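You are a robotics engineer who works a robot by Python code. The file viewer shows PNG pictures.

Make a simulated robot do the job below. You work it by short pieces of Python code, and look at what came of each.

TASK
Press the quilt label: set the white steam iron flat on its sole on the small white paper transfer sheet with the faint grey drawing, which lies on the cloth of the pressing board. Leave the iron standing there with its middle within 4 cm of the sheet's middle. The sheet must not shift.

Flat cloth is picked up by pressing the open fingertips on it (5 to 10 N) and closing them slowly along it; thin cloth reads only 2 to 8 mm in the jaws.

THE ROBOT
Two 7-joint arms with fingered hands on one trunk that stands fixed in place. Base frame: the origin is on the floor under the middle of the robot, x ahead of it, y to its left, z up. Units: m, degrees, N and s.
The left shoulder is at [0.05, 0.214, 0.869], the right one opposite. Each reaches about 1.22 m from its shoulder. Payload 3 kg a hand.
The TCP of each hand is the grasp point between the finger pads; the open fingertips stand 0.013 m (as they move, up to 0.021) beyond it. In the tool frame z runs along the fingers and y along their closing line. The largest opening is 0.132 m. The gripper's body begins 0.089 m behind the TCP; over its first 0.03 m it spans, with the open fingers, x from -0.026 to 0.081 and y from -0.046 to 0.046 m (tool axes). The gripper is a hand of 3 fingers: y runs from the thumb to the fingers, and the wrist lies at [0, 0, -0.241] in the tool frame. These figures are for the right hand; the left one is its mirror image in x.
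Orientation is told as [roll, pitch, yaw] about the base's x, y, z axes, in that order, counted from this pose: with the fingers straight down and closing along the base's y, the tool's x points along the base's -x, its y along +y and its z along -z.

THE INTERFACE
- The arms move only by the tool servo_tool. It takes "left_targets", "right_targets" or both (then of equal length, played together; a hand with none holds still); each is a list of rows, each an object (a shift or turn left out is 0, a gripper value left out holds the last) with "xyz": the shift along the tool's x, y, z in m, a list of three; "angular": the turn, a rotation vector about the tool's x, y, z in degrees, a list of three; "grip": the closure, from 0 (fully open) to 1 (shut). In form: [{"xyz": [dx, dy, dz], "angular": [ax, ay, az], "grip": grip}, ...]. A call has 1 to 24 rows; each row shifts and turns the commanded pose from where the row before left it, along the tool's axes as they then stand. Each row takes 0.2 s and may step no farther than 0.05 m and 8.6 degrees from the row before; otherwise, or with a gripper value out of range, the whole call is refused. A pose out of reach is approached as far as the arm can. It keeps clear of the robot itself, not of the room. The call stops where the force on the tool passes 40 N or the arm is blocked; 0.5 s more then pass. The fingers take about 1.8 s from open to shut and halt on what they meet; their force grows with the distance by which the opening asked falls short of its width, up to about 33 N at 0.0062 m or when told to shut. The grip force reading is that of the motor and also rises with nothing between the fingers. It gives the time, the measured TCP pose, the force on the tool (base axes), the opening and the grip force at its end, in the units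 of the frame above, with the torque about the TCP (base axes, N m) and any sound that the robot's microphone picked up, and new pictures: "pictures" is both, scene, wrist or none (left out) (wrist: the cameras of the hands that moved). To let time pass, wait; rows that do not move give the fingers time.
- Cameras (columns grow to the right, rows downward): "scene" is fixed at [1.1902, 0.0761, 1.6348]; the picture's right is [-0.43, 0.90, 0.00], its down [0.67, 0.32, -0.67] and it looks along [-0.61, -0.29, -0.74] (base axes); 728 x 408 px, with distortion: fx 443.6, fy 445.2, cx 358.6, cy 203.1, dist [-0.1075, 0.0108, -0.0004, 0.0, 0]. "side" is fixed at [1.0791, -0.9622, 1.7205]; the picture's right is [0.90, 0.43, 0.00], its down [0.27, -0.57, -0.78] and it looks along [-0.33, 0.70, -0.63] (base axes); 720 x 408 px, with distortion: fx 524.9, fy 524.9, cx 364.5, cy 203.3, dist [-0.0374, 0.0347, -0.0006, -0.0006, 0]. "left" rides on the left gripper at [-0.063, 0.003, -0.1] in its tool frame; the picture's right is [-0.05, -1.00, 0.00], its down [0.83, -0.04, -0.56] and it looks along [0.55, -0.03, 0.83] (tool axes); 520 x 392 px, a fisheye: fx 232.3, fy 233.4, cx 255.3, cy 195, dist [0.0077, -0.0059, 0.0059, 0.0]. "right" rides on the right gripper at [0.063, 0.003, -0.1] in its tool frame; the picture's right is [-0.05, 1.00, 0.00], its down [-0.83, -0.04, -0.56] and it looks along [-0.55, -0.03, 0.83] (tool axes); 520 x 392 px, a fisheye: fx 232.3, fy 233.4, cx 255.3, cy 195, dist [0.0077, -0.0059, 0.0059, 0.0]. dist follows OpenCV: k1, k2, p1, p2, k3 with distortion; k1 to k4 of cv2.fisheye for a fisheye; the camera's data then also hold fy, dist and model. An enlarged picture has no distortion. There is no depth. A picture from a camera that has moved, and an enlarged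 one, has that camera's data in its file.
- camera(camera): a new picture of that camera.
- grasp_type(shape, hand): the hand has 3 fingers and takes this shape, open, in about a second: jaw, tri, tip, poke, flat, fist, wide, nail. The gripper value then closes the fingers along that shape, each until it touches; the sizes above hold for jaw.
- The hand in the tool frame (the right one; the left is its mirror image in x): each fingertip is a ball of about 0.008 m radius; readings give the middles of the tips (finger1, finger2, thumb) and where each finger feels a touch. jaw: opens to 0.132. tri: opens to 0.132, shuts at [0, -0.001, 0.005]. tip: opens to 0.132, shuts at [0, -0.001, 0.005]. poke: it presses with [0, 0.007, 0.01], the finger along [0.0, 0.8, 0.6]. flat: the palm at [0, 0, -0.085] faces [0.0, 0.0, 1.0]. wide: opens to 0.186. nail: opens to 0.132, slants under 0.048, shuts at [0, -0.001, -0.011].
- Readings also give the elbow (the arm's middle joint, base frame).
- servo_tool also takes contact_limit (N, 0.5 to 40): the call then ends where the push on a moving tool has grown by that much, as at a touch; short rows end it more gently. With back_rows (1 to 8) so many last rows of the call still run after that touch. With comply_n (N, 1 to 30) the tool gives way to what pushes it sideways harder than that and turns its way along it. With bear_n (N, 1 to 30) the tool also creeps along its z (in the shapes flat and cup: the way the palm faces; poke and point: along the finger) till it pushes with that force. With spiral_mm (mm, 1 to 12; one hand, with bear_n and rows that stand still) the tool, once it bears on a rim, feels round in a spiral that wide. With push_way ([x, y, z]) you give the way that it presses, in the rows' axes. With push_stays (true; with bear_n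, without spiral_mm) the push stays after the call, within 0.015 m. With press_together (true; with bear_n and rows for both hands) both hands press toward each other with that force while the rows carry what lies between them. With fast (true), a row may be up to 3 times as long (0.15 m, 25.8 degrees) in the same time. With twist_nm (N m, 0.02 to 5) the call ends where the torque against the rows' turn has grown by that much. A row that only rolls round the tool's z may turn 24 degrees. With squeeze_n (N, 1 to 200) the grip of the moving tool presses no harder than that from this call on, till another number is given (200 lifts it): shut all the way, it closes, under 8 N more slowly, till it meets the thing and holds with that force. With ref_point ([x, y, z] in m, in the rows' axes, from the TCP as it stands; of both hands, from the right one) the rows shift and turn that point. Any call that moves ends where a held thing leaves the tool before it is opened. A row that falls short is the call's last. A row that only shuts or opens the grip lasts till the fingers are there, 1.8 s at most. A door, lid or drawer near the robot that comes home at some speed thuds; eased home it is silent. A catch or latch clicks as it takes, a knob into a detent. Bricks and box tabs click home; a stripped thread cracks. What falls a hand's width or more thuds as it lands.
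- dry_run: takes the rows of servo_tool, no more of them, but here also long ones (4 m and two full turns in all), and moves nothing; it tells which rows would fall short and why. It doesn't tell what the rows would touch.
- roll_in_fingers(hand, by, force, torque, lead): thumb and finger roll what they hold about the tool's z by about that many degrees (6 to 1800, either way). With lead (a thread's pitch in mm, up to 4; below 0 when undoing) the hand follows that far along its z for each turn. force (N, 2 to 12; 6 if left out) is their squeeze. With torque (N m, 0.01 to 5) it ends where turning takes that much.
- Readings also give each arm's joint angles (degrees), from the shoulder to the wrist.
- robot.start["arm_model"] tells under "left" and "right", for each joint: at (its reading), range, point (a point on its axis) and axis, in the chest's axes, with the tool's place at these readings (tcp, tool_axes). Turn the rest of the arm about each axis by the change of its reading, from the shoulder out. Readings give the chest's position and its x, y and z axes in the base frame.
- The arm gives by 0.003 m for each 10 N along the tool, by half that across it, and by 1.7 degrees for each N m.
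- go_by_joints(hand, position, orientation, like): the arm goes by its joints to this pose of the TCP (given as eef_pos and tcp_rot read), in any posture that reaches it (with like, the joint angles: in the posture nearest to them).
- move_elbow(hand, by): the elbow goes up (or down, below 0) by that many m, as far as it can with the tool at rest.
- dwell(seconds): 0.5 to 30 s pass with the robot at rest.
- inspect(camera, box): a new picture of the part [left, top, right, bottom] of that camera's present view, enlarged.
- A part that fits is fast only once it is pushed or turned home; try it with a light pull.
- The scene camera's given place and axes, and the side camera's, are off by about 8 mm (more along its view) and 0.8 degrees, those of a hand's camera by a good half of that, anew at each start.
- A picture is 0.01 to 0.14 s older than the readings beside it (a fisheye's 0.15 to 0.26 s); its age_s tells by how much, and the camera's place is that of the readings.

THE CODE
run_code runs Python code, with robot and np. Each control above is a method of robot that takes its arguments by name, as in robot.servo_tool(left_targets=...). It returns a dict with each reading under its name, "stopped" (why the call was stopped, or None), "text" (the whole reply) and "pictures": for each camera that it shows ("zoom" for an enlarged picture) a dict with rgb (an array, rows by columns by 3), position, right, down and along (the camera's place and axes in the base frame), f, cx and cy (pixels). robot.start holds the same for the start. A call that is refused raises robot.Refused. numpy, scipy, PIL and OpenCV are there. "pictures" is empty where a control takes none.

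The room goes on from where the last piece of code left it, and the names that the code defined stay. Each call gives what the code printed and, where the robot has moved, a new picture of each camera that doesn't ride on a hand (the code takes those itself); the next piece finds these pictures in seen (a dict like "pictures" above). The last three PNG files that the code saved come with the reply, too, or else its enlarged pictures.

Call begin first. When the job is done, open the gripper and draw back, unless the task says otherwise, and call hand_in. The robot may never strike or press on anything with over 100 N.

Request:
begin()

```text
The code runs in /workdir/runs/start0.
time: 0.0
left_eef_pos: [0.519, 0.1254, 1.1527]
left_tcp_rot: [0.0, 0.0, -12.6]
left_ft_force: [0.0, -0.8, 0.0]
left_torque: [-0.02, -0.02, -0.05]
left_finger_gap: 0.1319
left_finger_force: 0.0
left_shape: jaw
left_fingertips: [[-0.0119, 0.0746, 0.0049], [0.0117, 0.0732, 0.005], [0.0, -0.0748, 0.0036]]
left_joint angles: [-10.4, 4.1, -0.2, 17.7, 0.4, 32.3, 88.0]
left_elbow: [0.276, 0.1727, 1.472]
right_eef_pos: [0.4551, -0.2785, 1.1829]
right_tcp_rot: [0.0, 0.0, -12.6]
right_ft_force: [0.4, 1.0, -0.1]
right_torque: [-0.01, 0.03, 0.0]
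right_finger_gap: 0.1319
right_finger_force: 0.0
right_shape: jaw
right_fingertips: [[0.0115, 0.0736, 0.0058], [-0.0119, 0.0734, 0.0055], [-0.0005, -0.0752, 0.0044]]
right_joint angles: [3.7, 0.8, 3.3, 19.4, -6.7, 33.2, -82.6]
right_elbow: [0.2022, -0.2532, 1.4949]
chest position: [-0.0003, 0.0002, 0.9538]
chest axes: [[1.0, 0.0, 0.0], [0.0, 1.0, 0.0], [0.0, 0.0, 1.0]]
at 0 s; pictures: scene, side
```

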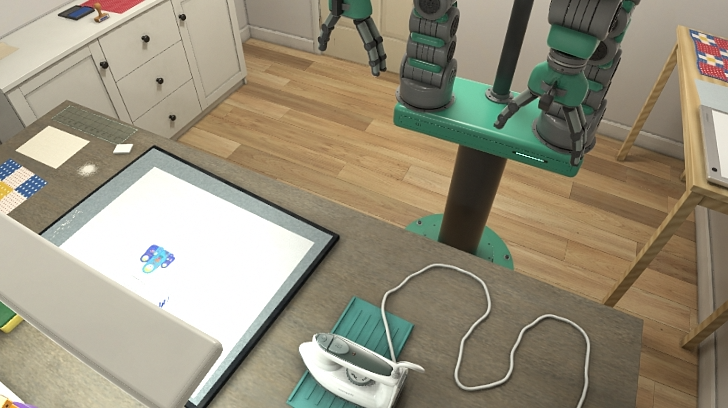

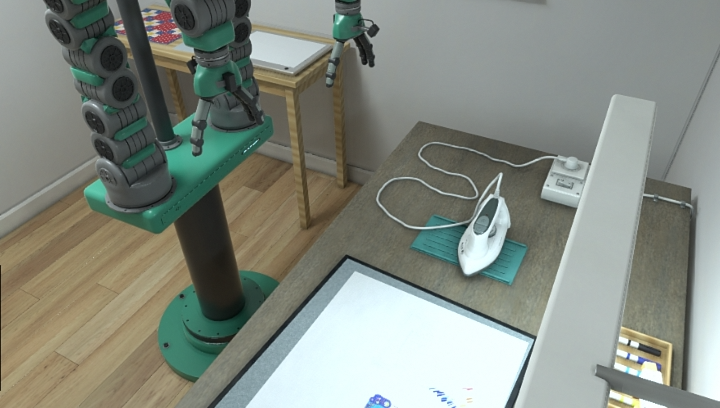

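```python
from PIL import Image
import cv2, json
print(robot.start.keys())
print(robot.start['arm_model'])
def save(p,name,scale=1):
    im=Image.fromarray(np.array(p['rgb']).astype(np.uint8))
    if scale!=1: im=im.resize((int(im.width*scale),int(im.height*scale)),Image.LANCZOS)
    im.save(name)
def meta(p): return {k:v for k,v in p.items() if k!='rgb'}
for k,p in robot.start['pictures'].items(): print(k,meta(p))
z1=robot.inspect(camera='scene',box=[40,130,350,408])
print(z1['text']); print(meta(z1['pictures']['zoom']))
save(z1['pictures']['zoom'],'z1.png')
L0=robot.camera(camera='left'); R0=robot.camera(camera='right')
print(meta(L0['pictures']['left']))
save(L0['pictures']['left'],'l.png',2); save(R0['pictures']['right'],'r.png',2)
```

```text
dict_keys(['stopped', 'text', 'time', 'left_eef_pos', 'left_tcp_rot', 'left_ft_force', 'left_torque', 'left_finger_gap', 'left_finger_force', 'left_shape', 'left_fingertips', 'left_joint angles', 'left_elbow', 'right_eef_pos', 'right_tcp_rot', 'right_ft_force', 'right_torque', 'right_finger_gap', 'right_finger_force', 'right_shape', 'right_fingertips', 'right_joint angles', 'right_elbow', 'chest position', 'chest axes', 'pictures', 'arm_model'])
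{'left': {'at': [-10.43, 4.11, -0.18, 17.67, 0.36, 32.33, 88.04], 'range': [[-141.0, 141.0], [-24.0, 37.0], [-36.0, 36.0], [-17.0, 37.0], [-164.0, 164.0], [-39.0, 39.0], [-172.0, 172.0]], 'point': [[0.05, 0.2138, -0.085], [0.066, 0.2108, 0.1505], [0.0978, 0.2047, 0.2986], [0.2735, 0.1707, 0.5208], [0.3475, 0.1569, 0.53], [0.5185, 0.125, 0.4414], [0.5184, 0.125, 0.3814]], 'axis': [[0.0, 0.0, 1.0], [0.5433, 2.9504, 0.0], [-1.9215, 0.3538, 0.4276], [0.7297, 3.9328, 0.025], [-0.9758, 0.1818, -0.1214], [0.5496, 2.9492, -0.0001], [0.0001, 0.0, 1.0]], 'slides': [False, False, False, False, False, False, False], 'tcp': [0.5184, 0.125, 0.2001], 'tool_axes': [[-0.9763, 0.2166, 0.0001], [0.2166, 0.9763, 0.0], [-0.0001, 0.0, -1.0]]}, 'right': {'at': [3.67, 0.85, 3.3, 19.41, -6.68, 33.24, -82.58], 'range': [[-141.0, 141.0], [-24.0, 37.0], [-36.0, 36.0], [-17.0, 37.0], [-164.0, 164.0], [-39.0, 39.0], [-172.0, 172.0]], 'point': [[0.05, -0.2137, -0.085], [0.0534, -0.214, 0.1515], [0.0598, -0.2187, 0.3027], [0.2055, -0.2564, 0.5409], [0.2799, -0.2631, 0.5537], [0.4547, -0.2786, 0.4711], [0.4547, -0.2786, 0.4111]], 'axis': [[0.0, 0.0, -1.0], [0.192, 2.9938, 0.0], [1.9939, -0.1279, -0.0887], [0.2747, 3.964, 0.4592], [0.9818, -0.0876, 0.1688], [0.2665, 2.9881, 0.0004], [-0.0001, 0.0001, -1.0]], 'slides': [False, False, False, False, False, False, False], 'tcp': [0.4546, -0.2786, 0.2298], 'tool_axes': [[-0.9762, 0.2167, 0.0002], [0.2167, 0.9762, 0.0001], [-0.0001, 0.0001, -1.0]]}}
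scene {'position': array([1.1902, 0.0761, 1.6348]), 'right': array([-0.4273,  0.9041,  0.    ]), 'down': array([ 0.6708,  0.317 , -0.6705]), 'along': array([-0.6062, -0.2865, -0.7419]), 'f': 443.6, 'cx': 358.6, 'cy': 203.1, 'fy': 445.2, 'dist': array([-0.1075,  0.0108, -0.0004,  0.    ,  0.    ]), 'model': 'radial', 'age_s': 0.077}
right {'position': array([ 0.394 , -0.2619,  1.2831]), 'right': array([ 0.2667,  0.9638, -0.001 ]), 'down': array([ 0.8019, -0.2213,  0.5551]), 'along': array([ 0.5347, -0.1488, -0.8318]), 'f': 232.3, 'cx': 255.3, 'cy': 195.0, 'fy': 233.4, 'dist': array([ 0.0077, -0.0059,  0.0059,  0.    ]), 'model': 'fisheye', 'age_s': 0.169}
left {'position': array([0.5801, 0.1135, 1.2533]), 'right': array([-1.662e-01, -9.861e-01, -8.000e-04]), 'down': array([-0.8207,  0.1379,  0.5545]), 'along': array([-0.5467,  0.0928, -0.8322]), 'f': 232.3, 'cx': 255.3, 'cy': 195.0, 'fy': 233.4, 'dist': array([ 0.0077, -0.0059,  0.0059,  0.    ]), 'model': 'fisheye', 'age_s': 0.168}
side {'position': array([ 1.0791, -0.9622,  1.7205]), 'right': array([0.9029, 0.4298, 0.    ]), 'down': array([ 0.2714, -0.5703, -0.7753]), 'along': array([-0.3332,  0.7   , -0.6316]), 'f': 524.9, 'cx': 364.5, 'cy': 203.3, 'fy': 524.9, 'dist': array([-0.0374,  0.0347, -0.0006, -0.0006,  0.    ]), 'model': 'radial', 'age_s': 0.108}
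1.36 times; it has an f, cx and cy of its own
{'position': array([1.1902, 0.0761, 1.6348]), 'right': array([-0.4273,  0.9041,  0.    ]), 'down': array([ 0.6708,  0.317 , -0.6705]), 'along': array([-0.6062, -0.2865, -0.7419]), 'f': 602.1, 'cx': 568.8, 'cy': 105.2, 'age_s': 0.077}
{'position': array([0.5801, 0.1135, 1.2533]), 'right': array([-1.662e-01, -9.861e-01, -8.000e-04]), 'down': array([-0.8207,  0.1379,  0.5545]), 'along': array([-0.5467,  0.0928, -0.8322]), 'f': 232.3, 'cx': 255.3, 'cy': 195.0, 'fy': 233.4, 'dist': array([ 0.0077, -0.0059,  0.0059,  0.    ]), 'model': 'fisheye', 'age_s': 0.168}
at 0 s; pictures: z1.png, l.png, r.png
```

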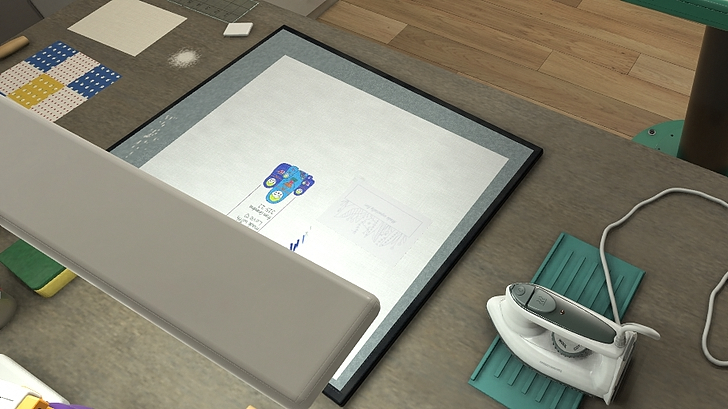

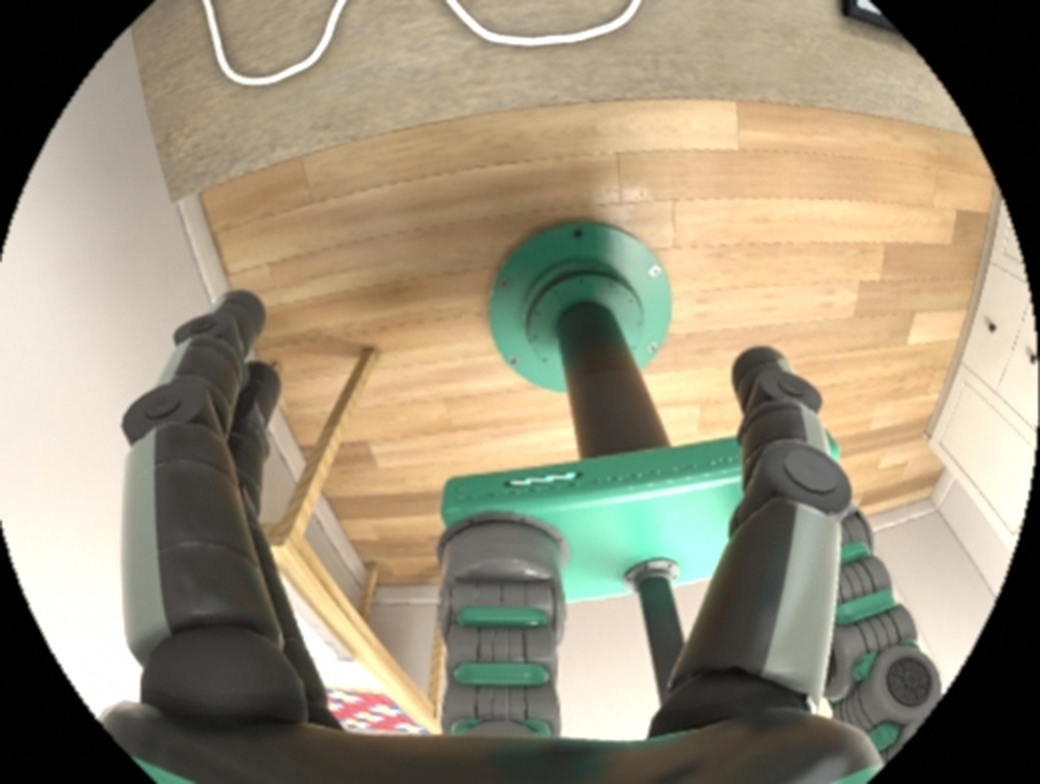

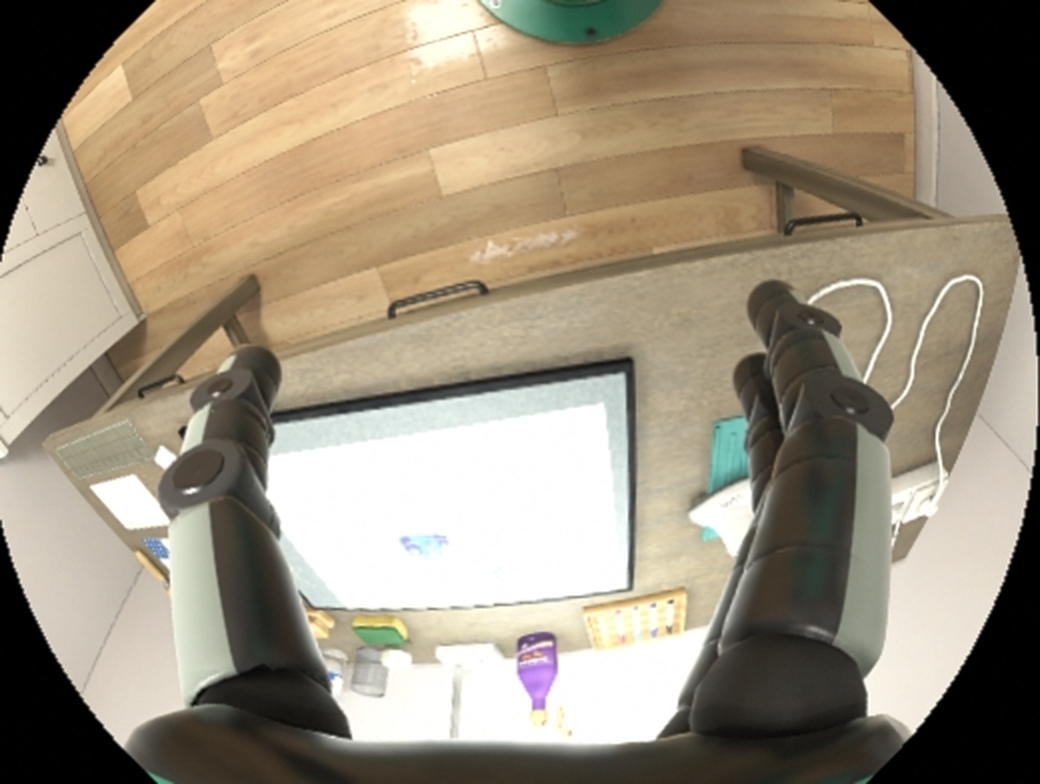

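```python
zs=robot.inspect(camera='scene',box=[170,220,290,320]); save(zs['pictures']['zoom'],'z1.png')
zi=robot.inspect(camera='scene',box=[275,290,445,408]); save(zi['pictures']['zoom'],'z2.png')
zi2=robot.inspect(camera='side',box=[400,160,550,295]); save(zi2['pictures']['zoom'],'z3.png')
for z in (zs,zi,zi2): print(meta(z['pictures']['zoom']), z['pictures']['zoom']['rgb'].shape)
```

```text
{'position': array([1.1902, 0.0761, 1.6348]), 'right': array([-0.4273,  0.9041,  0.    ]), 'down': array([ 0.6708,  0.317 , -0.6705]), 'along': array([-0.6062, -0.2865, -0.7419]), 'f': 1761.2, 'cx': 885.7, 'cy': -67.2, 'age_s': 0.077} (409, 728, 3)
{'position': array([1.1902, 0.0761, 1.6348]), 'right': array([-0.4273,  0.9041,  0.    ]), 'down': array([ 0.6708,  0.317 , -0.6705]), 'along': array([-0.6062, -0.2865, -0.7419]), 'f': 1472.1, 'cx': 359.2, 'cy': -288.7, 'age_s': 0.077} (409, 728, 3)
{'position': array([ 1.0791, -0.9622,  1.7205]), 'right': array([0.9029, 0.4298, 0.    ]), 'down': array([ 0.2714, -0.5703, -0.7753]), 'along': array([-0.3332,  0.7   , -0.6316]), 'f': 1591.5, 'cx': 23.1, 'cy': 131.6, 'age_s': 0.108} (411, 720, 3)
at 0 s; pictures: z1.png, z2.png, z3.png
```

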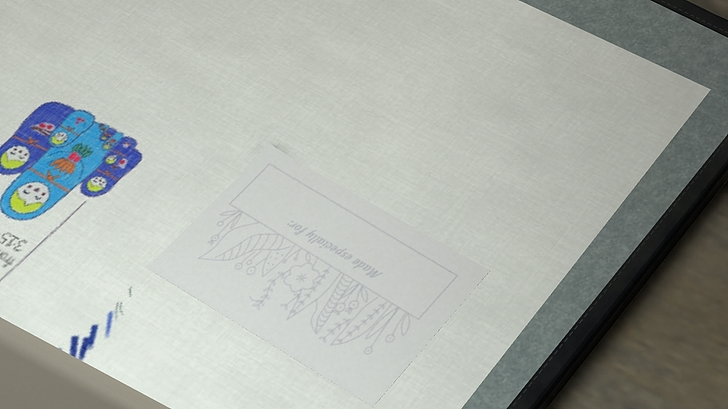

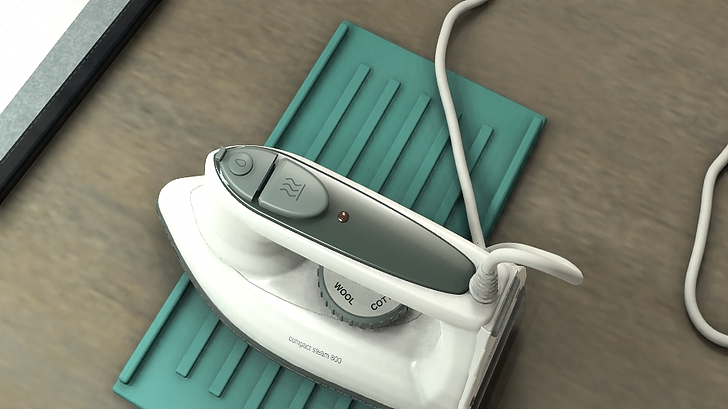

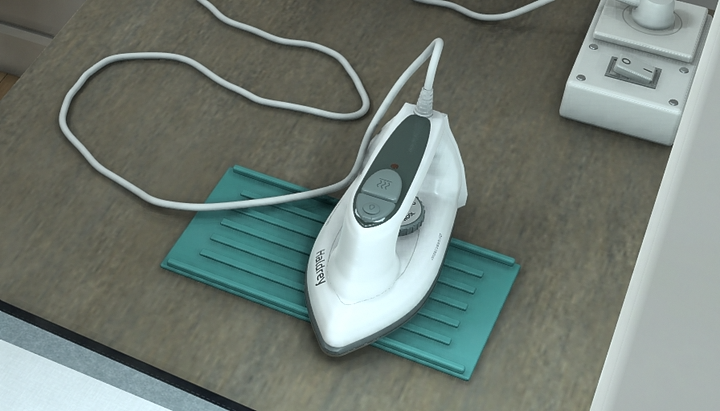

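```python
def ray(p,u,v):
    fx=p['f']; fy=p.get('fy',fx)
    x=(u-p['cx'])/fx; y=(v-p['cy'])/fy
    m=p.get('model')
    if m=='radial':
        K=np.array([[fx,0,p['cx']],[0,fy,p['cy']],[0,0,1]])
        x,y=cv2.undistortPoints(np.array([[[u,v]]],float),K,np.array(p['dist']))[0,0]
        d=np.array([x,y,1])
    elif m=='fisheye':
        rd=np.hypot(x,y); th=rd; k=p['dist']
        for _ in range(20):
            th=rd/(1+k[0]*th**2+k[1]*th**4+k[2]*th**6+k[3]*th**8)
        d=np.array([np.sin(th)*x/max(rd,1e-9),np.sin(th)*y/max(rd,1e-9),np.cos(th)])
    else: d=np.array([x,y,1])
    w=d[0]*np.array(p['right'])+d[1]*np.array(p['down'])+d[2]*np.array(p['along'])
    return np.array(p['position']),w/np.linalg.norm(w)
def proj(p,X):
    d=np.array(X)-p['position']; c=np.array([d@p['right'],d@p['down'],d@p['along']])
    fx=p['f']; fy=p.get('fy',fx); m=p.get('model')
    if m=='fisheye':
        r=np.hypot(c[0],c[1]); th=np.arctan2(r,c[2]); k=p['dist']
        rd=th*(1+k[0]*th**2+k[1]*th**4+k[2]*th**6+k[3]*th**8)
        x,y=c[0]/r*rd,c[1]/r*rd
    else:
        x,y=c[0]/c[2],c[1]/c[2]
        if m=='radial':
            k=p['dist']; r2=x*x+y*y; s=1+k[0]*r2+k[1]*r2*r2
            x,y=x*s+2*k[2]*x*y+k[3]*(r2+2*x*x), y*s+k[2]*(r2+2*y*y)+2*k[3]*x*y
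    return np.array([x*fx+p['cx'],y*fy+p['cy']])
def tri(*obs):
    A=np.zeros((3,3)); b=np.zeros(3); rs=[ray(*o) for o in obs]
    for o,d in rs:
        M=np.eye(3)-np.outer(d,d); A+=M; b+=M@o
    X=np.linalg.solve(A,b)
    return X.round(4),[round(float(np.linalg.norm(np.cross(X-o,d))),4) for o,d in rs]
def onz(p,u,v,z):
    o,d=ray(p,u,v); return (o+d*(z-o[2])/d[2]).round(4)
S=robot.start['pictures']['scene']; D=robot.start['pictures']['side']
ZS=zs['pictures']['zoom']; ZI=zi['pictures']['zoom']; ZD=zi2['pictures']['zoom']; R0p=R0['pictures']['right']
print('mat near-right',tri((ZI,345,21),(ZD,162,263)))
print('mat near-left',tri((ZI,546,118),(ZD,234,166)))
print('mat far-right',tri((ZI,113,389),(ZD,470,378)))
print('led',tri((ZI,343,216),(ZD,394,167)))
print('steam btn',tri((ZI,292,188),(ZD,383,185)))
print('spray btn',tri((ZI,240,163),(ZD,372,208)))
print('cord boot base',tri((ZI,483,290),(ZD,424,110)))
print('cord boot top',tri((ZI,490,262),(ZD,427,90)))
print('nose',tri((ZI,160,200),(ZD,333,352)))
print('board corner',tri((S,339,236),(D,347,255),(R0p,633/2,358/2)))
print('cloth corner',tri((ZS,710,90),(D,354,271)))
print('lamp corner',tri((S,222,345),(D,613,95)))
```

```text
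mat near-right (array([ 0.7949, -0.1209,  0.8739]), [0.0018, 0.0018])
mat near-left (array([0.8061, 0.0071, 0.8783]), [0.0032, 0.0032])
mat far-right (array([ 1.0317, -0.1357,  0.8738]), [0.0051, 0.0051])
led (array([ 0.9408, -0.0522,  0.9723]), [0.0037, 0.0037])
steam btn (array([ 0.9398, -0.0789,  0.9754]), [0.0034, 0.0034])
spray btn (array([ 0.9395, -0.1066,  0.9758]), [0.0035, 0.0035])
cord boot base (array([0.9448, 0.0194, 0.9746]), [0.0029, 0.0029])
cord boot top (array([0.9421, 0.0191, 0.9948]), [0.0051, 0.0051])
nose (array([ 0.9396, -0.1611,  0.8819]), [0.0035, 0.0035])
board corner (array([ 0.6676, -0.2069,  0.8655]), [0.011, 0.0069, 0.0105])
cloth corner (array([ 0.7156, -0.2521,  0.8795]), [0.0, 0.0])
lamp corner (array([ 1.1106, -0.0794,  1.3159]), [0.0043, 0.0043])
at 0 s; pictures: none, as the robot has not moved
```

```python
from scipy.spatial.transform import Rotation as Rot
RZ0=np.diag([-1.,1,-1])
def Rof(rpy): return Rot.from_euler('xyz',rpy,degrees=True).as_matrix()@RZ0
def rpyof(R): return Rot.from_matrix(R@RZ0).as_euler('xyz',degrees=True)
state=dict(robot.start)
def upd(r):
    global state
    for k,v in r.items():
        if k.startswith('left_') or k.startswith('right_') or k=='time': state[k]=v
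    return r
def pose(h='right'): return np.array(state[h+'_eef_pos'],float),Rof(state[h+'_tcp_rot'])
def rows_to(p0,R0_,p1,R1,step=0.04,astep=7,n=None):
    rv=Rot.from_matrix(R0_.T@R1).as_rotvec()
    if n is None: n=int(max(1,np.ceil(np.linalg.norm(p1-p0)/step),np.ceil(np.degrees(np.linalg.norm(rv))/astep)))
    rows=[];R=R0_.copy()
    for i in range(n):
        rows.append({'xyz':[float(a) for a in R.T@((p1-p0)/n)],'angular':[float(a) for a in np.degrees(rv/n)]})
        R=R@Rot.from_rotvec(rv/n).as_matrix()
    return rows
def show(r,h='right'):
    print('stopped:',r.get('stopped'),'| t',r.get('time'))
    for k in ('eef_pos','tcp_rot','ft_force','torque','finger_gap','finger_force','joint angles','elbow'):
        print('  ',k,r.get(h+'_'+k))
for yaw in (90,-90):
  for tgt in ([0.94,-0.035,1.10],[0.94,-0.035,0.95],[0.86,-0.31,0.95]):
    p,R=pose()
    rows=rows_to(p,R,np.array(tgt),Rof([0,0,yaw]),n=6)
    r=robot.dry_run(right_targets=rows); print(yaw,tgt,r['text'])
zc=0.878
cs=[onz(ZS,*uv,zc) for uv in [(262,143),(491,271),(378,404),(148,265)]]
print(np.array(cs),np.mean(cs,0))
print('cord top',tri((ZI,560,262),(ZD,438,41)))
for uv in [(613,95),(656,101),(517,408),(600,408)]: print(onz(D,*uv,1.316))
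for uv in [(222,345),(185,408),(0,213)]: print(onz(S,*uv,1.316))
```

```text
90 [0.94, -0.035, 1.1] right hand would fall short: row 4, 5, 6 (row 4: joint 6 at its end (1 is at the shoulder); short by 0.092 m and 18.0 degrees; no clear posture reaches the last pose from here)
right fingertips at the last pose, as now bent (base frame): [[0.865, -0.046, 1.096], [0.865, -0.022, 1.096], [1.014, -0.034, 1.097]]
90 [0.94, -0.035, 0.95] right hand would fall short: row 5, 6 (row 5: joint 6 at its end (1 is at the shoulder); short by 0.094 m and 17.0 degrees; no clear posture reaches the last pose from here; it does with the tool turned by [0.0, -30.0, 0.0] degrees about the base axes)
right fingertips at the last pose, as now bent (base frame): [[0.865, -0.046, 0.946], [0.865, -0.022, 0.946], [1.014, -0.034, 0.947]]
90 [0.86, -0.31, 0.95] right hand would fall short: row 6 (row 6: joint 6, 7 at its end (1 is at the shoulder); short by 0.059 m and 13.0 degrees; no clear posture reaches the last pose from here; it does with the tool turned by [0.0, -15.0, 0.0] degrees about the base axes)
right fingertips at the last pose, as now bent (base frame): [[0.786, -0.322, 0.946], [0.786, -0.298, 0.946], [0.935, -0.309, 0.947]]
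-90 [0.94, -0.035, 1.1] right hand would fall short: row 4, 5, 6 (row 4: joint 6 at its end (1 is at the shoulder); short by 0.092 m and 12.0 degrees; no clear posture reaches the last pose from here)
right fingertips at the last pose, as now bent (base frame): [[1.013, -0.022, 1.096], [1.013, -0.046, 1.096], [0.864, -0.035, 1.097]]
-90 [0.94, -0.035, 0.95] right hand would fall short: row 5, 6 (row 5: joint 6 at its end (1 is at the shoulder); short by 0.087 m and 11.0 degrees; no clear posture reaches the last pose from here; it does with the tool turned by [0.0, -30.0, 0.0] degrees about the base axes)
right fingertips at the last pose, as now bent (base frame): [[1.013, -0.022, 0.946], [1.013, -0.046, 0.946], [0.864, -0.035, 0.947]]
-90 [0.86, -0.31, 0.95] right hand would fall short: row 6 (row 6: joint 6 at its end (1 is at the shoulder); short by 0.061 m and 10.0 degrees; no clear posture reaches the last pose from here; it does with the tool turned by [11.0, -11.0, 0.0] degrees about the base axes)
right fingertips at the last pose, as now bent (base frame): [[0.934, -0.297, 0.946], [0.934, -0.321, 0.946], [0.785, -0.31, 0.947]]
[[ 0.8451 -0.4477  0.878 ]
 [ 0.8585 -0.2961  0.878 ]
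 [ 0.9408 -0.3037  0.878 ]
 [ 0.9281 -0.4515  0.878 ]] [ 0.893125 -0.37475   0.878   ]
cord top (array([0.9393, 0.0479, 1.0201]), [0.0048, 0.0048])
[ 1.1147 -0.0821  1.316 ]
[ 1.1802 -0.0733  1.316 ]
[ 1.0955 -0.7023  1.316 ]
[ 1.1581 -0.673   1.316 ]
[ 1.1062 -0.0792  1.316 ]
[ 1.1574 -0.0747  1.316 ]
[ 1.0994 -0.3737  1.316 ]
at 0 s; pictures: scene, side
```

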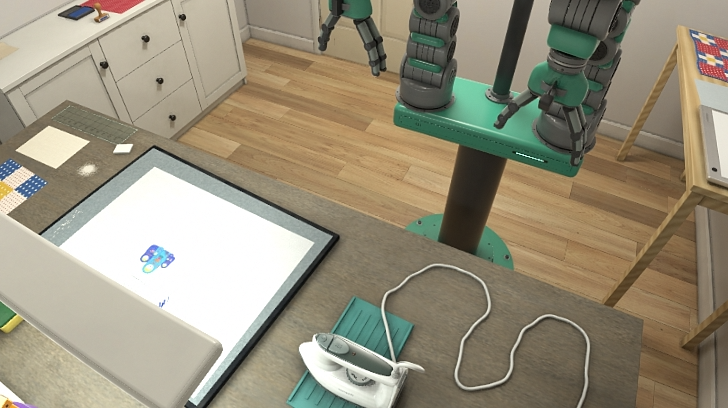

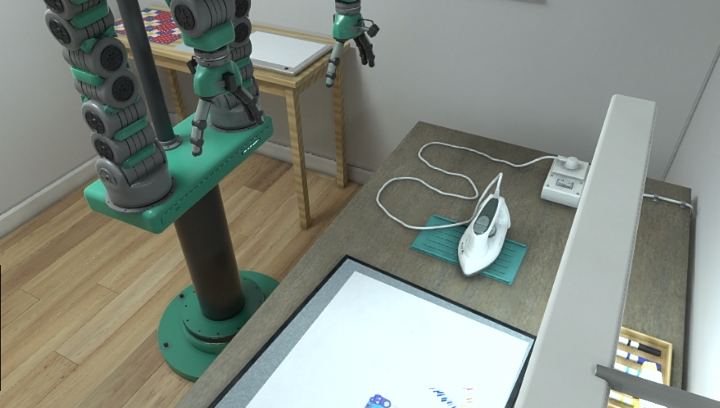

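```python
from scipy.optimize import minimize, least_squares
AM=robot.start['arm_model']; CH=np.array(robot.start['chest position'])
def fk(q,h='right',pts=False):
    m=AM[h]; T=np.eye(4); P=[]
    for i in range(7):
        a=np.array(m['axis'][i]); c=np.array(m['point'][i])
        P.append((T@np.r_[c,1])[:3]+CH)
        Ri=Rot.from_rotvec(a*np.radians(q[i]-m['at'][i])).as_matrix()
        Ti=np.eye(4); Ti[:3,:3]=Ri; Ti[:3,3]=c-Ri@c; T=T@Ti
    p=(T@np.r_[m['tcp'],1])[:3]+CH; R=T[:3,:3]@np.array(m['tool_axes']).T
    return (p,R,np.array(P)) if pts else (p,R)
print(fk(AM['right']['at']), pose())
def ik(p,R,q0=None,h='right'):
    rg=np.array(AM[h]['range']); q0=np.array(AM[h]['at']) if q0 is None else np.array(q0)
    q0=np.clip(q0,rg[:,0]+.01,rg[:,1]-.01)
    def f(q):
        pp,RR=fk(q,h); return np.r_[(pp-p)*10,Rot.from_matrix(RR@R.T).as_rotvec()]
    s=least_squares(f,q0,bounds=(rg[:,0],rg[:,1])); return s.x.round(1),round(np.linalg.norm(s.fun[:3])/10,4),round(np.degrees(np.linalg.norm(s.fun[3:])),2)
def Rt(yaw,tilt,roll=0): return Rot.from_euler('x',roll,degrees=True).as_matrix()@Rot.from_euler('y',-tilt,degrees=True).as_matrix()@Rof([0,0,yaw])
for tgt in ([0.94,-0.035,0.955],[0.94,-0.035,1.0],[0.91,-0.035,1.05],[0.893,-0.36,0.955],[0.893,-0.36,1.0]):
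    for tilt in (15,20,25,30,35):
        print(tgt,tilt,*ik(np.array(tgt),Rt(-90,tilt)))
```

```text
(array([ 0.4543, -0.2784,  1.1836]), array([[-9.762e-01,  2.167e-01, -1.000e-04],
       [ 2.167e-01,  9.762e-01,  1.000e-04],
       [ 2.000e-04,  1.000e-04, -1.000e+00]])) (array([ 0.4551, -0.2785,  1.1829]), array([[-0.97591676,  0.21814324,  0.        ],
       [ 0.21814324,  0.97591676,  0.        ],
       [ 0.        ,  0.        , -1.        ]]))
[0.94, -0.035, 0.955] 15 [-13.3  23.5   0.5  -1.6  -2.7  21.9  11.1] 0.0395 35.34
[0.94, -0.035, 0.955] 20 [-13.5  23.6   0.4  -1.6  -3.5  21.4  11.2] 0.0364 31.61
[0.94, -0.035, 0.955] 25 [-13.6  23.8   0.3  -1.6  -4.4  20.9  11.5] 0.0333 27.95
[0.94, -0.035, 0.955] 30 [-13.8  23.9   0.2  -1.6  -5.4  20.3  11.8] 0.0301 24.37
[0.94, -0.035, 0.955] 35 [-14.   24.    0.1  -1.6  -6.5  19.7  12.2] 0.0269 20.89
[0.94, -0.035, 1.0] 15 [-13.3  22.4   0.5  -1.6  -2.8  22.7  11. ] 0.0386 36.24
[0.94, -0.035, 1.0] 20 [-13.5  22.5   0.4  -1.6  -3.6  22.2  11.1] 0.0355 32.46
[0.94, -0.035, 1.0] 25 [-13.6  22.6   0.3  -1.6  -4.5  21.7  11.3] 0.0323 28.74
[0.94, -0.035, 1.0] 30 [-13.8  22.7   0.2  -1.6  -5.5  21.2  11.5] 0.0291 25.08
[0.94, -0.035, 1.0] 35 [-14.   22.9   0.   -1.5  -6.5  20.7  12. ] 0.0259 21.52
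[0.91, -0.035, 1.05] 15 [-13.8  20.7   0.4  -1.6  -3.2  26.   11.3] 0.0289 31.75
[0.91, -0.035, 1.05] 20 [-14.   20.7   0.2  -1.6  -4.1  25.6  11.4] 0.0257 27.83
[0.91, -0.035, 1.05] 25 [-14.2  20.8   0.1  -1.6  -5.1  25.1  11.6] 0.0225 23.96
[0.91, -0.035, 1.05] 30 [-14.4  20.9  -0.   -1.5  -6.2  24.7  12. ] 0.0193 20.13
[0.91, -0.035, 1.05] 35 [-14.7  21.   -0.2  -1.5  -7.4  24.3  12.4] 0.016 16.35
[0.893, -0.36, 0.955] 15 [   7.4   22.1    1.7   12.3  164.    -8.4 -172. ] 0.0206 27.27
[0.893, -0.36, 0.955] 20 [  9.1  22.7   1.2  -1.6   2.6  26.1 -10.4] 0.0183 20.24
[0.893, -0.36, 0.955] 25 [  9.3  22.8   1.3  -1.6   3.6  25.7 -10.7] 0.015 16.34
[0.893, -0.36, 0.955] 30 [  9.5  22.9   1.4  -1.6   4.7  25.2 -11.2] 0.0117 12.48
[0.893, -0.36, 0.955] 35 [  9.8  23.    1.6  -1.5   6.   24.8 -11.8] 0.0083 8.69
[0.893, -0.36, 1.0] 15 [  8.9  21.5   1.   -1.6   1.7  27.3 -10.1] 0.0218 25.2
[0.893, -0.36, 1.0] 20 [  9.1  21.6   1.2  -1.6   2.5  26.9 -10.2] 0.0186 21.21
[0.893, -0.36, 1.0] 25 [  9.3  21.6   1.3  -1.6   3.5  26.5 -10.5] 0.0154 17.26
[0.893, -0.36, 1.0] 30 [  9.5  21.7   1.4  -1.6   4.5  26.1 -10.9] 0.0121 13.35
[0.893, -0.36, 1.0] 35 [  9.8  21.8   1.6  -1.5   5.7  25.7 -11.4] 0.0087 9.48
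at 0 s; pictures: none, as the robot has not moved
```

```python
def dry(tgts,h='right',n=4):
    p,R=pose(h); rows=[]
    for tp,tR in tgts:
        rows+=rows_to(p,R,np.array(tp),tR,n=n); p,R=np.array(tp),tR
    r=robot.dry_run(**{h+'_targets':rows}); return r['text'].split('\n')[0]
for tgt in ([0.94,-0.035,0.955],[0.94,-0.035,1.0],[0.893,-0.36,0.955]):
    for tilt in (20,25,30,35,40):
        print(tgt,tilt,dry([(tgt,Rt(-90,tilt))],n=6)[:260])
```

```text
[0.94, -0.035, 0.955] 20 right hand would fall short: row 6 (row 6: the arm can't take that pose from this posture; short by 0.044 m and 6.0 degrees; no clear posture reaches the last pose from here; it does with the tool turned by [10.0, -11.0, 4.0] degrees about the base axes)
[0.94, -0.035, 0.955] 25 every row is in reach
[0.94, -0.035, 0.955] 30 every row is in reach
[0.94, -0.035, 0.955] 35 every row is in reach
[0.94, -0.035, 0.955] 40 every row is in reach
[0.94, -0.035, 1.0] 20 right hand would fall short: row 6 (row 6: the arm can't take that pose from this posture; short by 0.067 m and 10.0 degrees; no clear posture reaches the last pose from here; it does with the tool turned by [10.0, -11.0, 4.0] degrees about the base axes)
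[0.94, -0.035, 1.0] 25 right hand would fall short: row 6 (row 6: the arm can't take that pose from this posture; short by 0.025 m and 3.0 degrees; no clear posture reaches the last pose from here; it does with the tool turned by [10.0, -11.0, 4.0] degrees about the base axes)
[0.94, -0.035, 1.0] 30 every row is in reach
[0.94, -0.035, 1.0] 35 every row is in reach
[0.94, -0.035, 1.0] 40 every row is in reach
[0.893, -0.36, 0.955] 20 every row is in reach
[0.893, -0.36, 0.955] 25 every row is in reach
[0.893, -0.36, 0.955] 30 every row is in reach
[0.893, -0.36, 0.955] 35 every row is in reach
[0.893, -0.36, 0.955] 40 every row is in reach
at 0 s; pictures: scene, side
```

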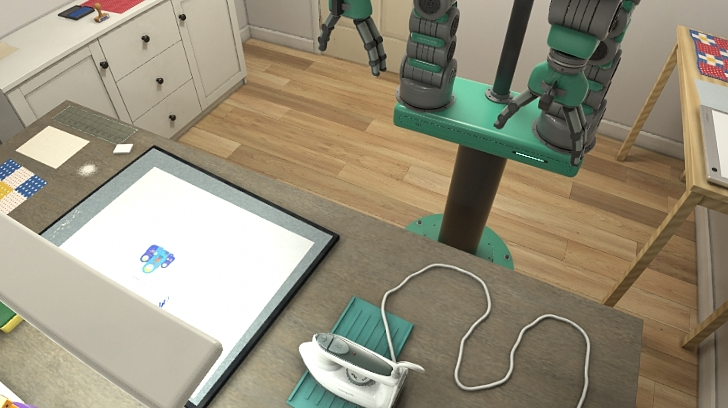

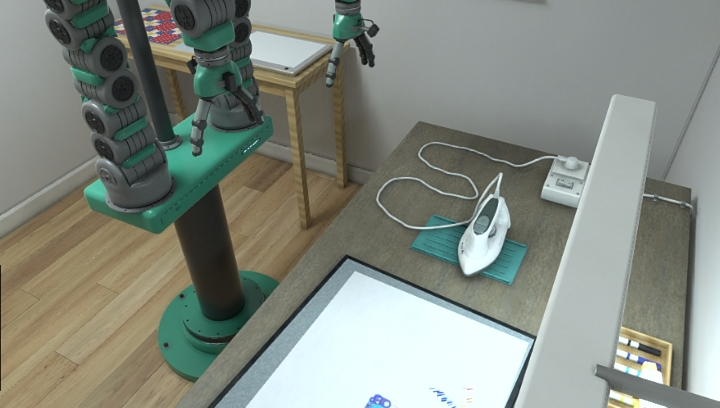

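```python
def go(tp,tR,h='right',step=0.04,astep=7,grip=None,n=None,quiet=False,**kw):
    p,R=pose(h); rows=rows_to(p,R,np.array(tp,float),tR,step,astep,n)
    if grip is not None:
        for r_ in rows: r_['grip']=grip
    r=None
    for i in range(0,len(rows),24):
        r=upd(robot.servo_tool(**{h+'_targets':rows[i:i+24]},**kw))
        if r['stopped']: break
    if not quiet: show(r,h)
    return r
print(dry([([0.70,-0.12,1.10],Rt(0,15)),([0.80,-0.06,0.98],Rt(0,35))]))
r=go([0.70,-0.12,1.10],Rt(0,15))
A1=robot.camera(camera='right')['pictures']['right']
r=go([0.79,-0.06,0.99],Rt(0,35),step=0.03)
A2=robot.camera(camera='right')['pictures']['right']
save(A1,'a1.png',2); save(A2,'a2.png',2)
```

```text
every row is in reach
stopped: None | t 2.1
   eef_pos [0.7009, -0.1187, 1.0999]
   tcp_rot [0.1, -14.9, 0.2]
   ft_force [0.5, -0.4, -0.1]
   torque [0.0, -0.01, 0.0]
   finger_gap 0.1319
   finger_force 0.0
   joint angles [-8.3, 9.6, -0.8, 14.7, -0.9, 25.9, -80.9]
   elbow [0.3823, -0.1579, 1.4162]
stopped: None | t 3.8
   eef_pos [0.7884, -0.0622, 0.9908]
   tcp_rot [-0.2, -35.2, 0.2]
   ft_force [-0.3, -0.7, -0.4]
   torque [0.0, 0.0, 0.01]
   finger_gap 0.1319
   finger_force 0.1
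   joint angles [-8.5, 11.0, -6.4, 20.4, -0.1, 10.3, -71.2]
   elbow [0.4083, -0.097, 1.3425]
at 4 s; pictures: scene, side, a1.png, a2.png
```

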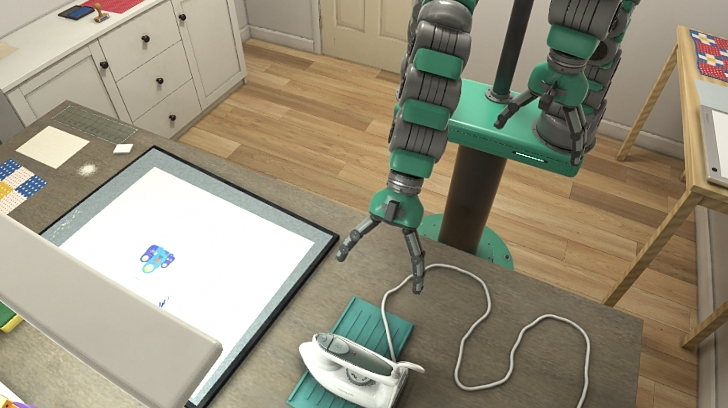

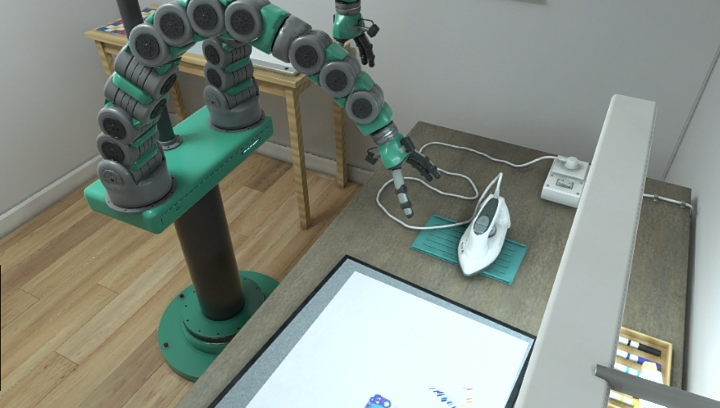

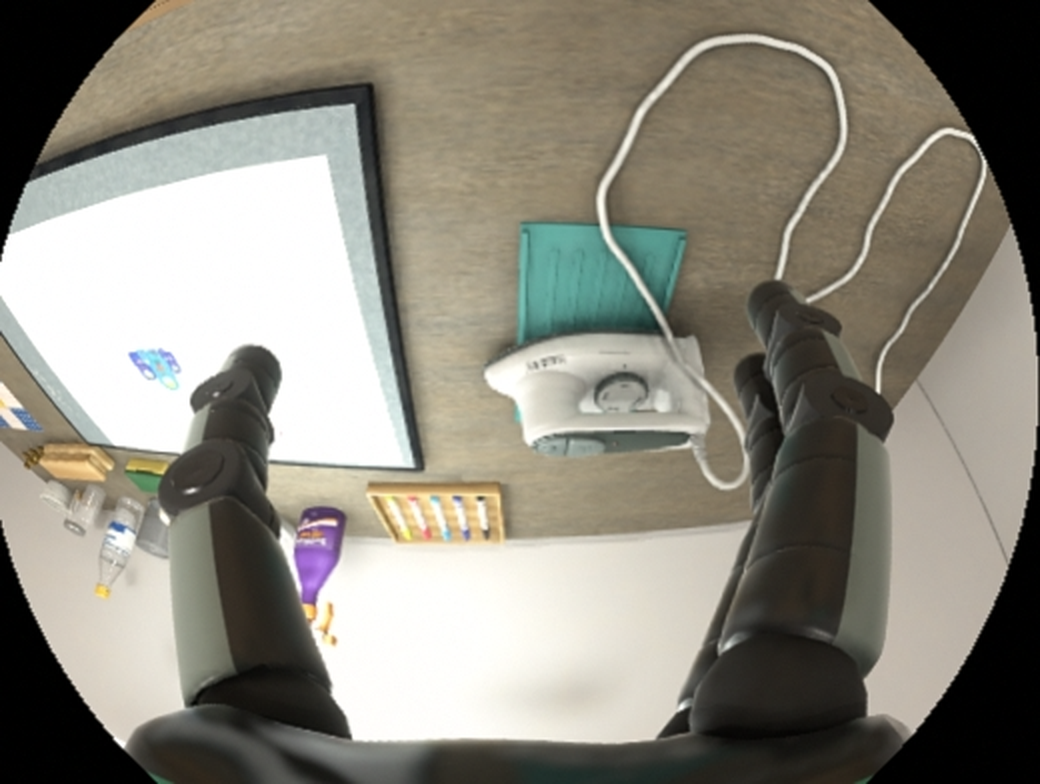

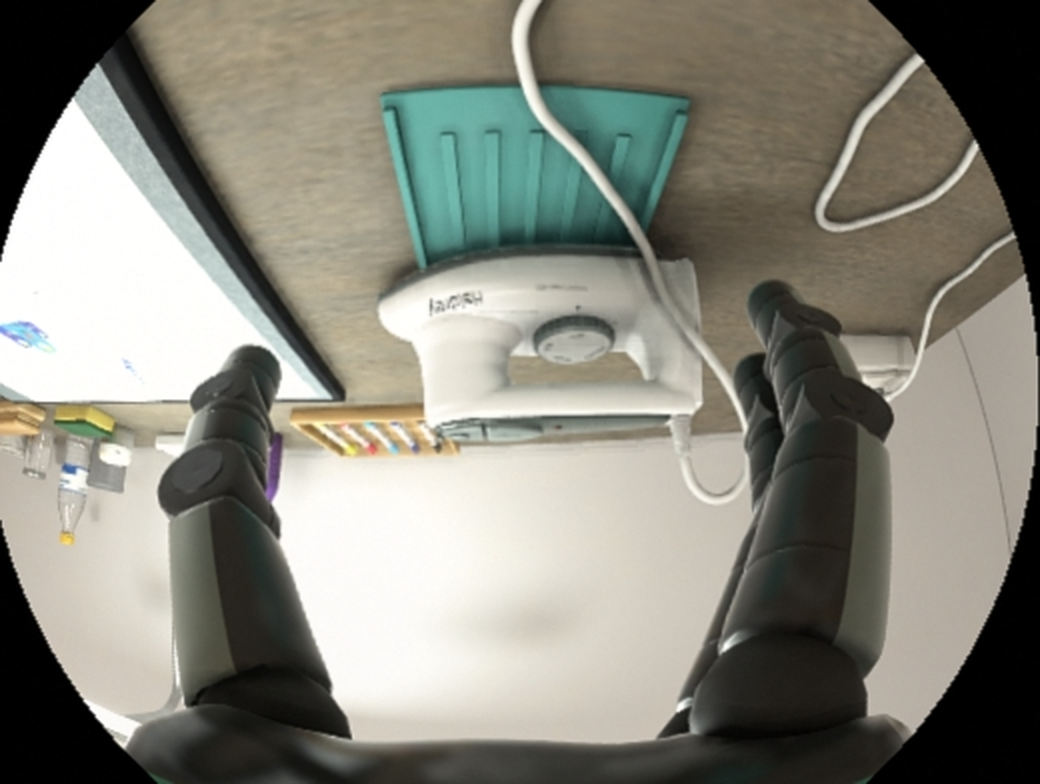

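```python
B2=robot.inspect(camera='right',box=[180,115,385,260])['pictures']['zoom']; save(B2,'b2.png',2); print(meta(B2),B2['rgb'].shape)
r=go([0.82,-0.06,0.935],Rt(0,45),step=0.02)
B3=robot.inspect(camera='right',box=[150,95,410,275])['pictures']['zoom']; save(B3,'b3.png',2); print(meta(B3),B3['rgb'].shape)
A3=robot.camera(camera='right')['pictures']['right']; save(A3,'a3.png',2)
```

```text
{'position': array([ 0.6795, -0.0592,  1.0365]), 'right': array([0.0427, 0.9987, 0.0285]), 'down': array([ 0.3587, -0.0419,  0.9325]), 'along': array([ 0.9324, -0.0296, -0.36  ]), 'f': 518.9, 'cx': 181.4, 'cy': 280.7, 'age_s': 0.194} (520, 520, 3)
stopped: None | t 5.2
   eef_pos [0.8198, -0.0585, 0.9339]
   tcp_rot [0.5, -45.0, -0.4]
   ft_force [0.0, 0.2, -0.3]
   torque [0.04, -0.03, 0.03]
   finger_gap 0.1319
   finger_force 0.2
   joint angles [-5.0, 12.3, -11.9, 22.6, 1.4, 2.8, -63.9]
   elbow [0.4251, -0.0743, 1.2888]
{'position': array([ 0.7044, -0.0551,  0.9607]), 'right': array([0.04  , 0.9982, 0.0446]), 'down': array([ 0.198 , -0.0517,  0.9789]), 'along': array([ 0.9794, -0.0303, -0.1997]), 'f': 380.1, 'cx': 198.0, 'cy': 282.8, 'age_s': 0.177} (520, 520, 3)
at 5 s; pictures: scene, side, b2.png, b3.png, a3.png
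```

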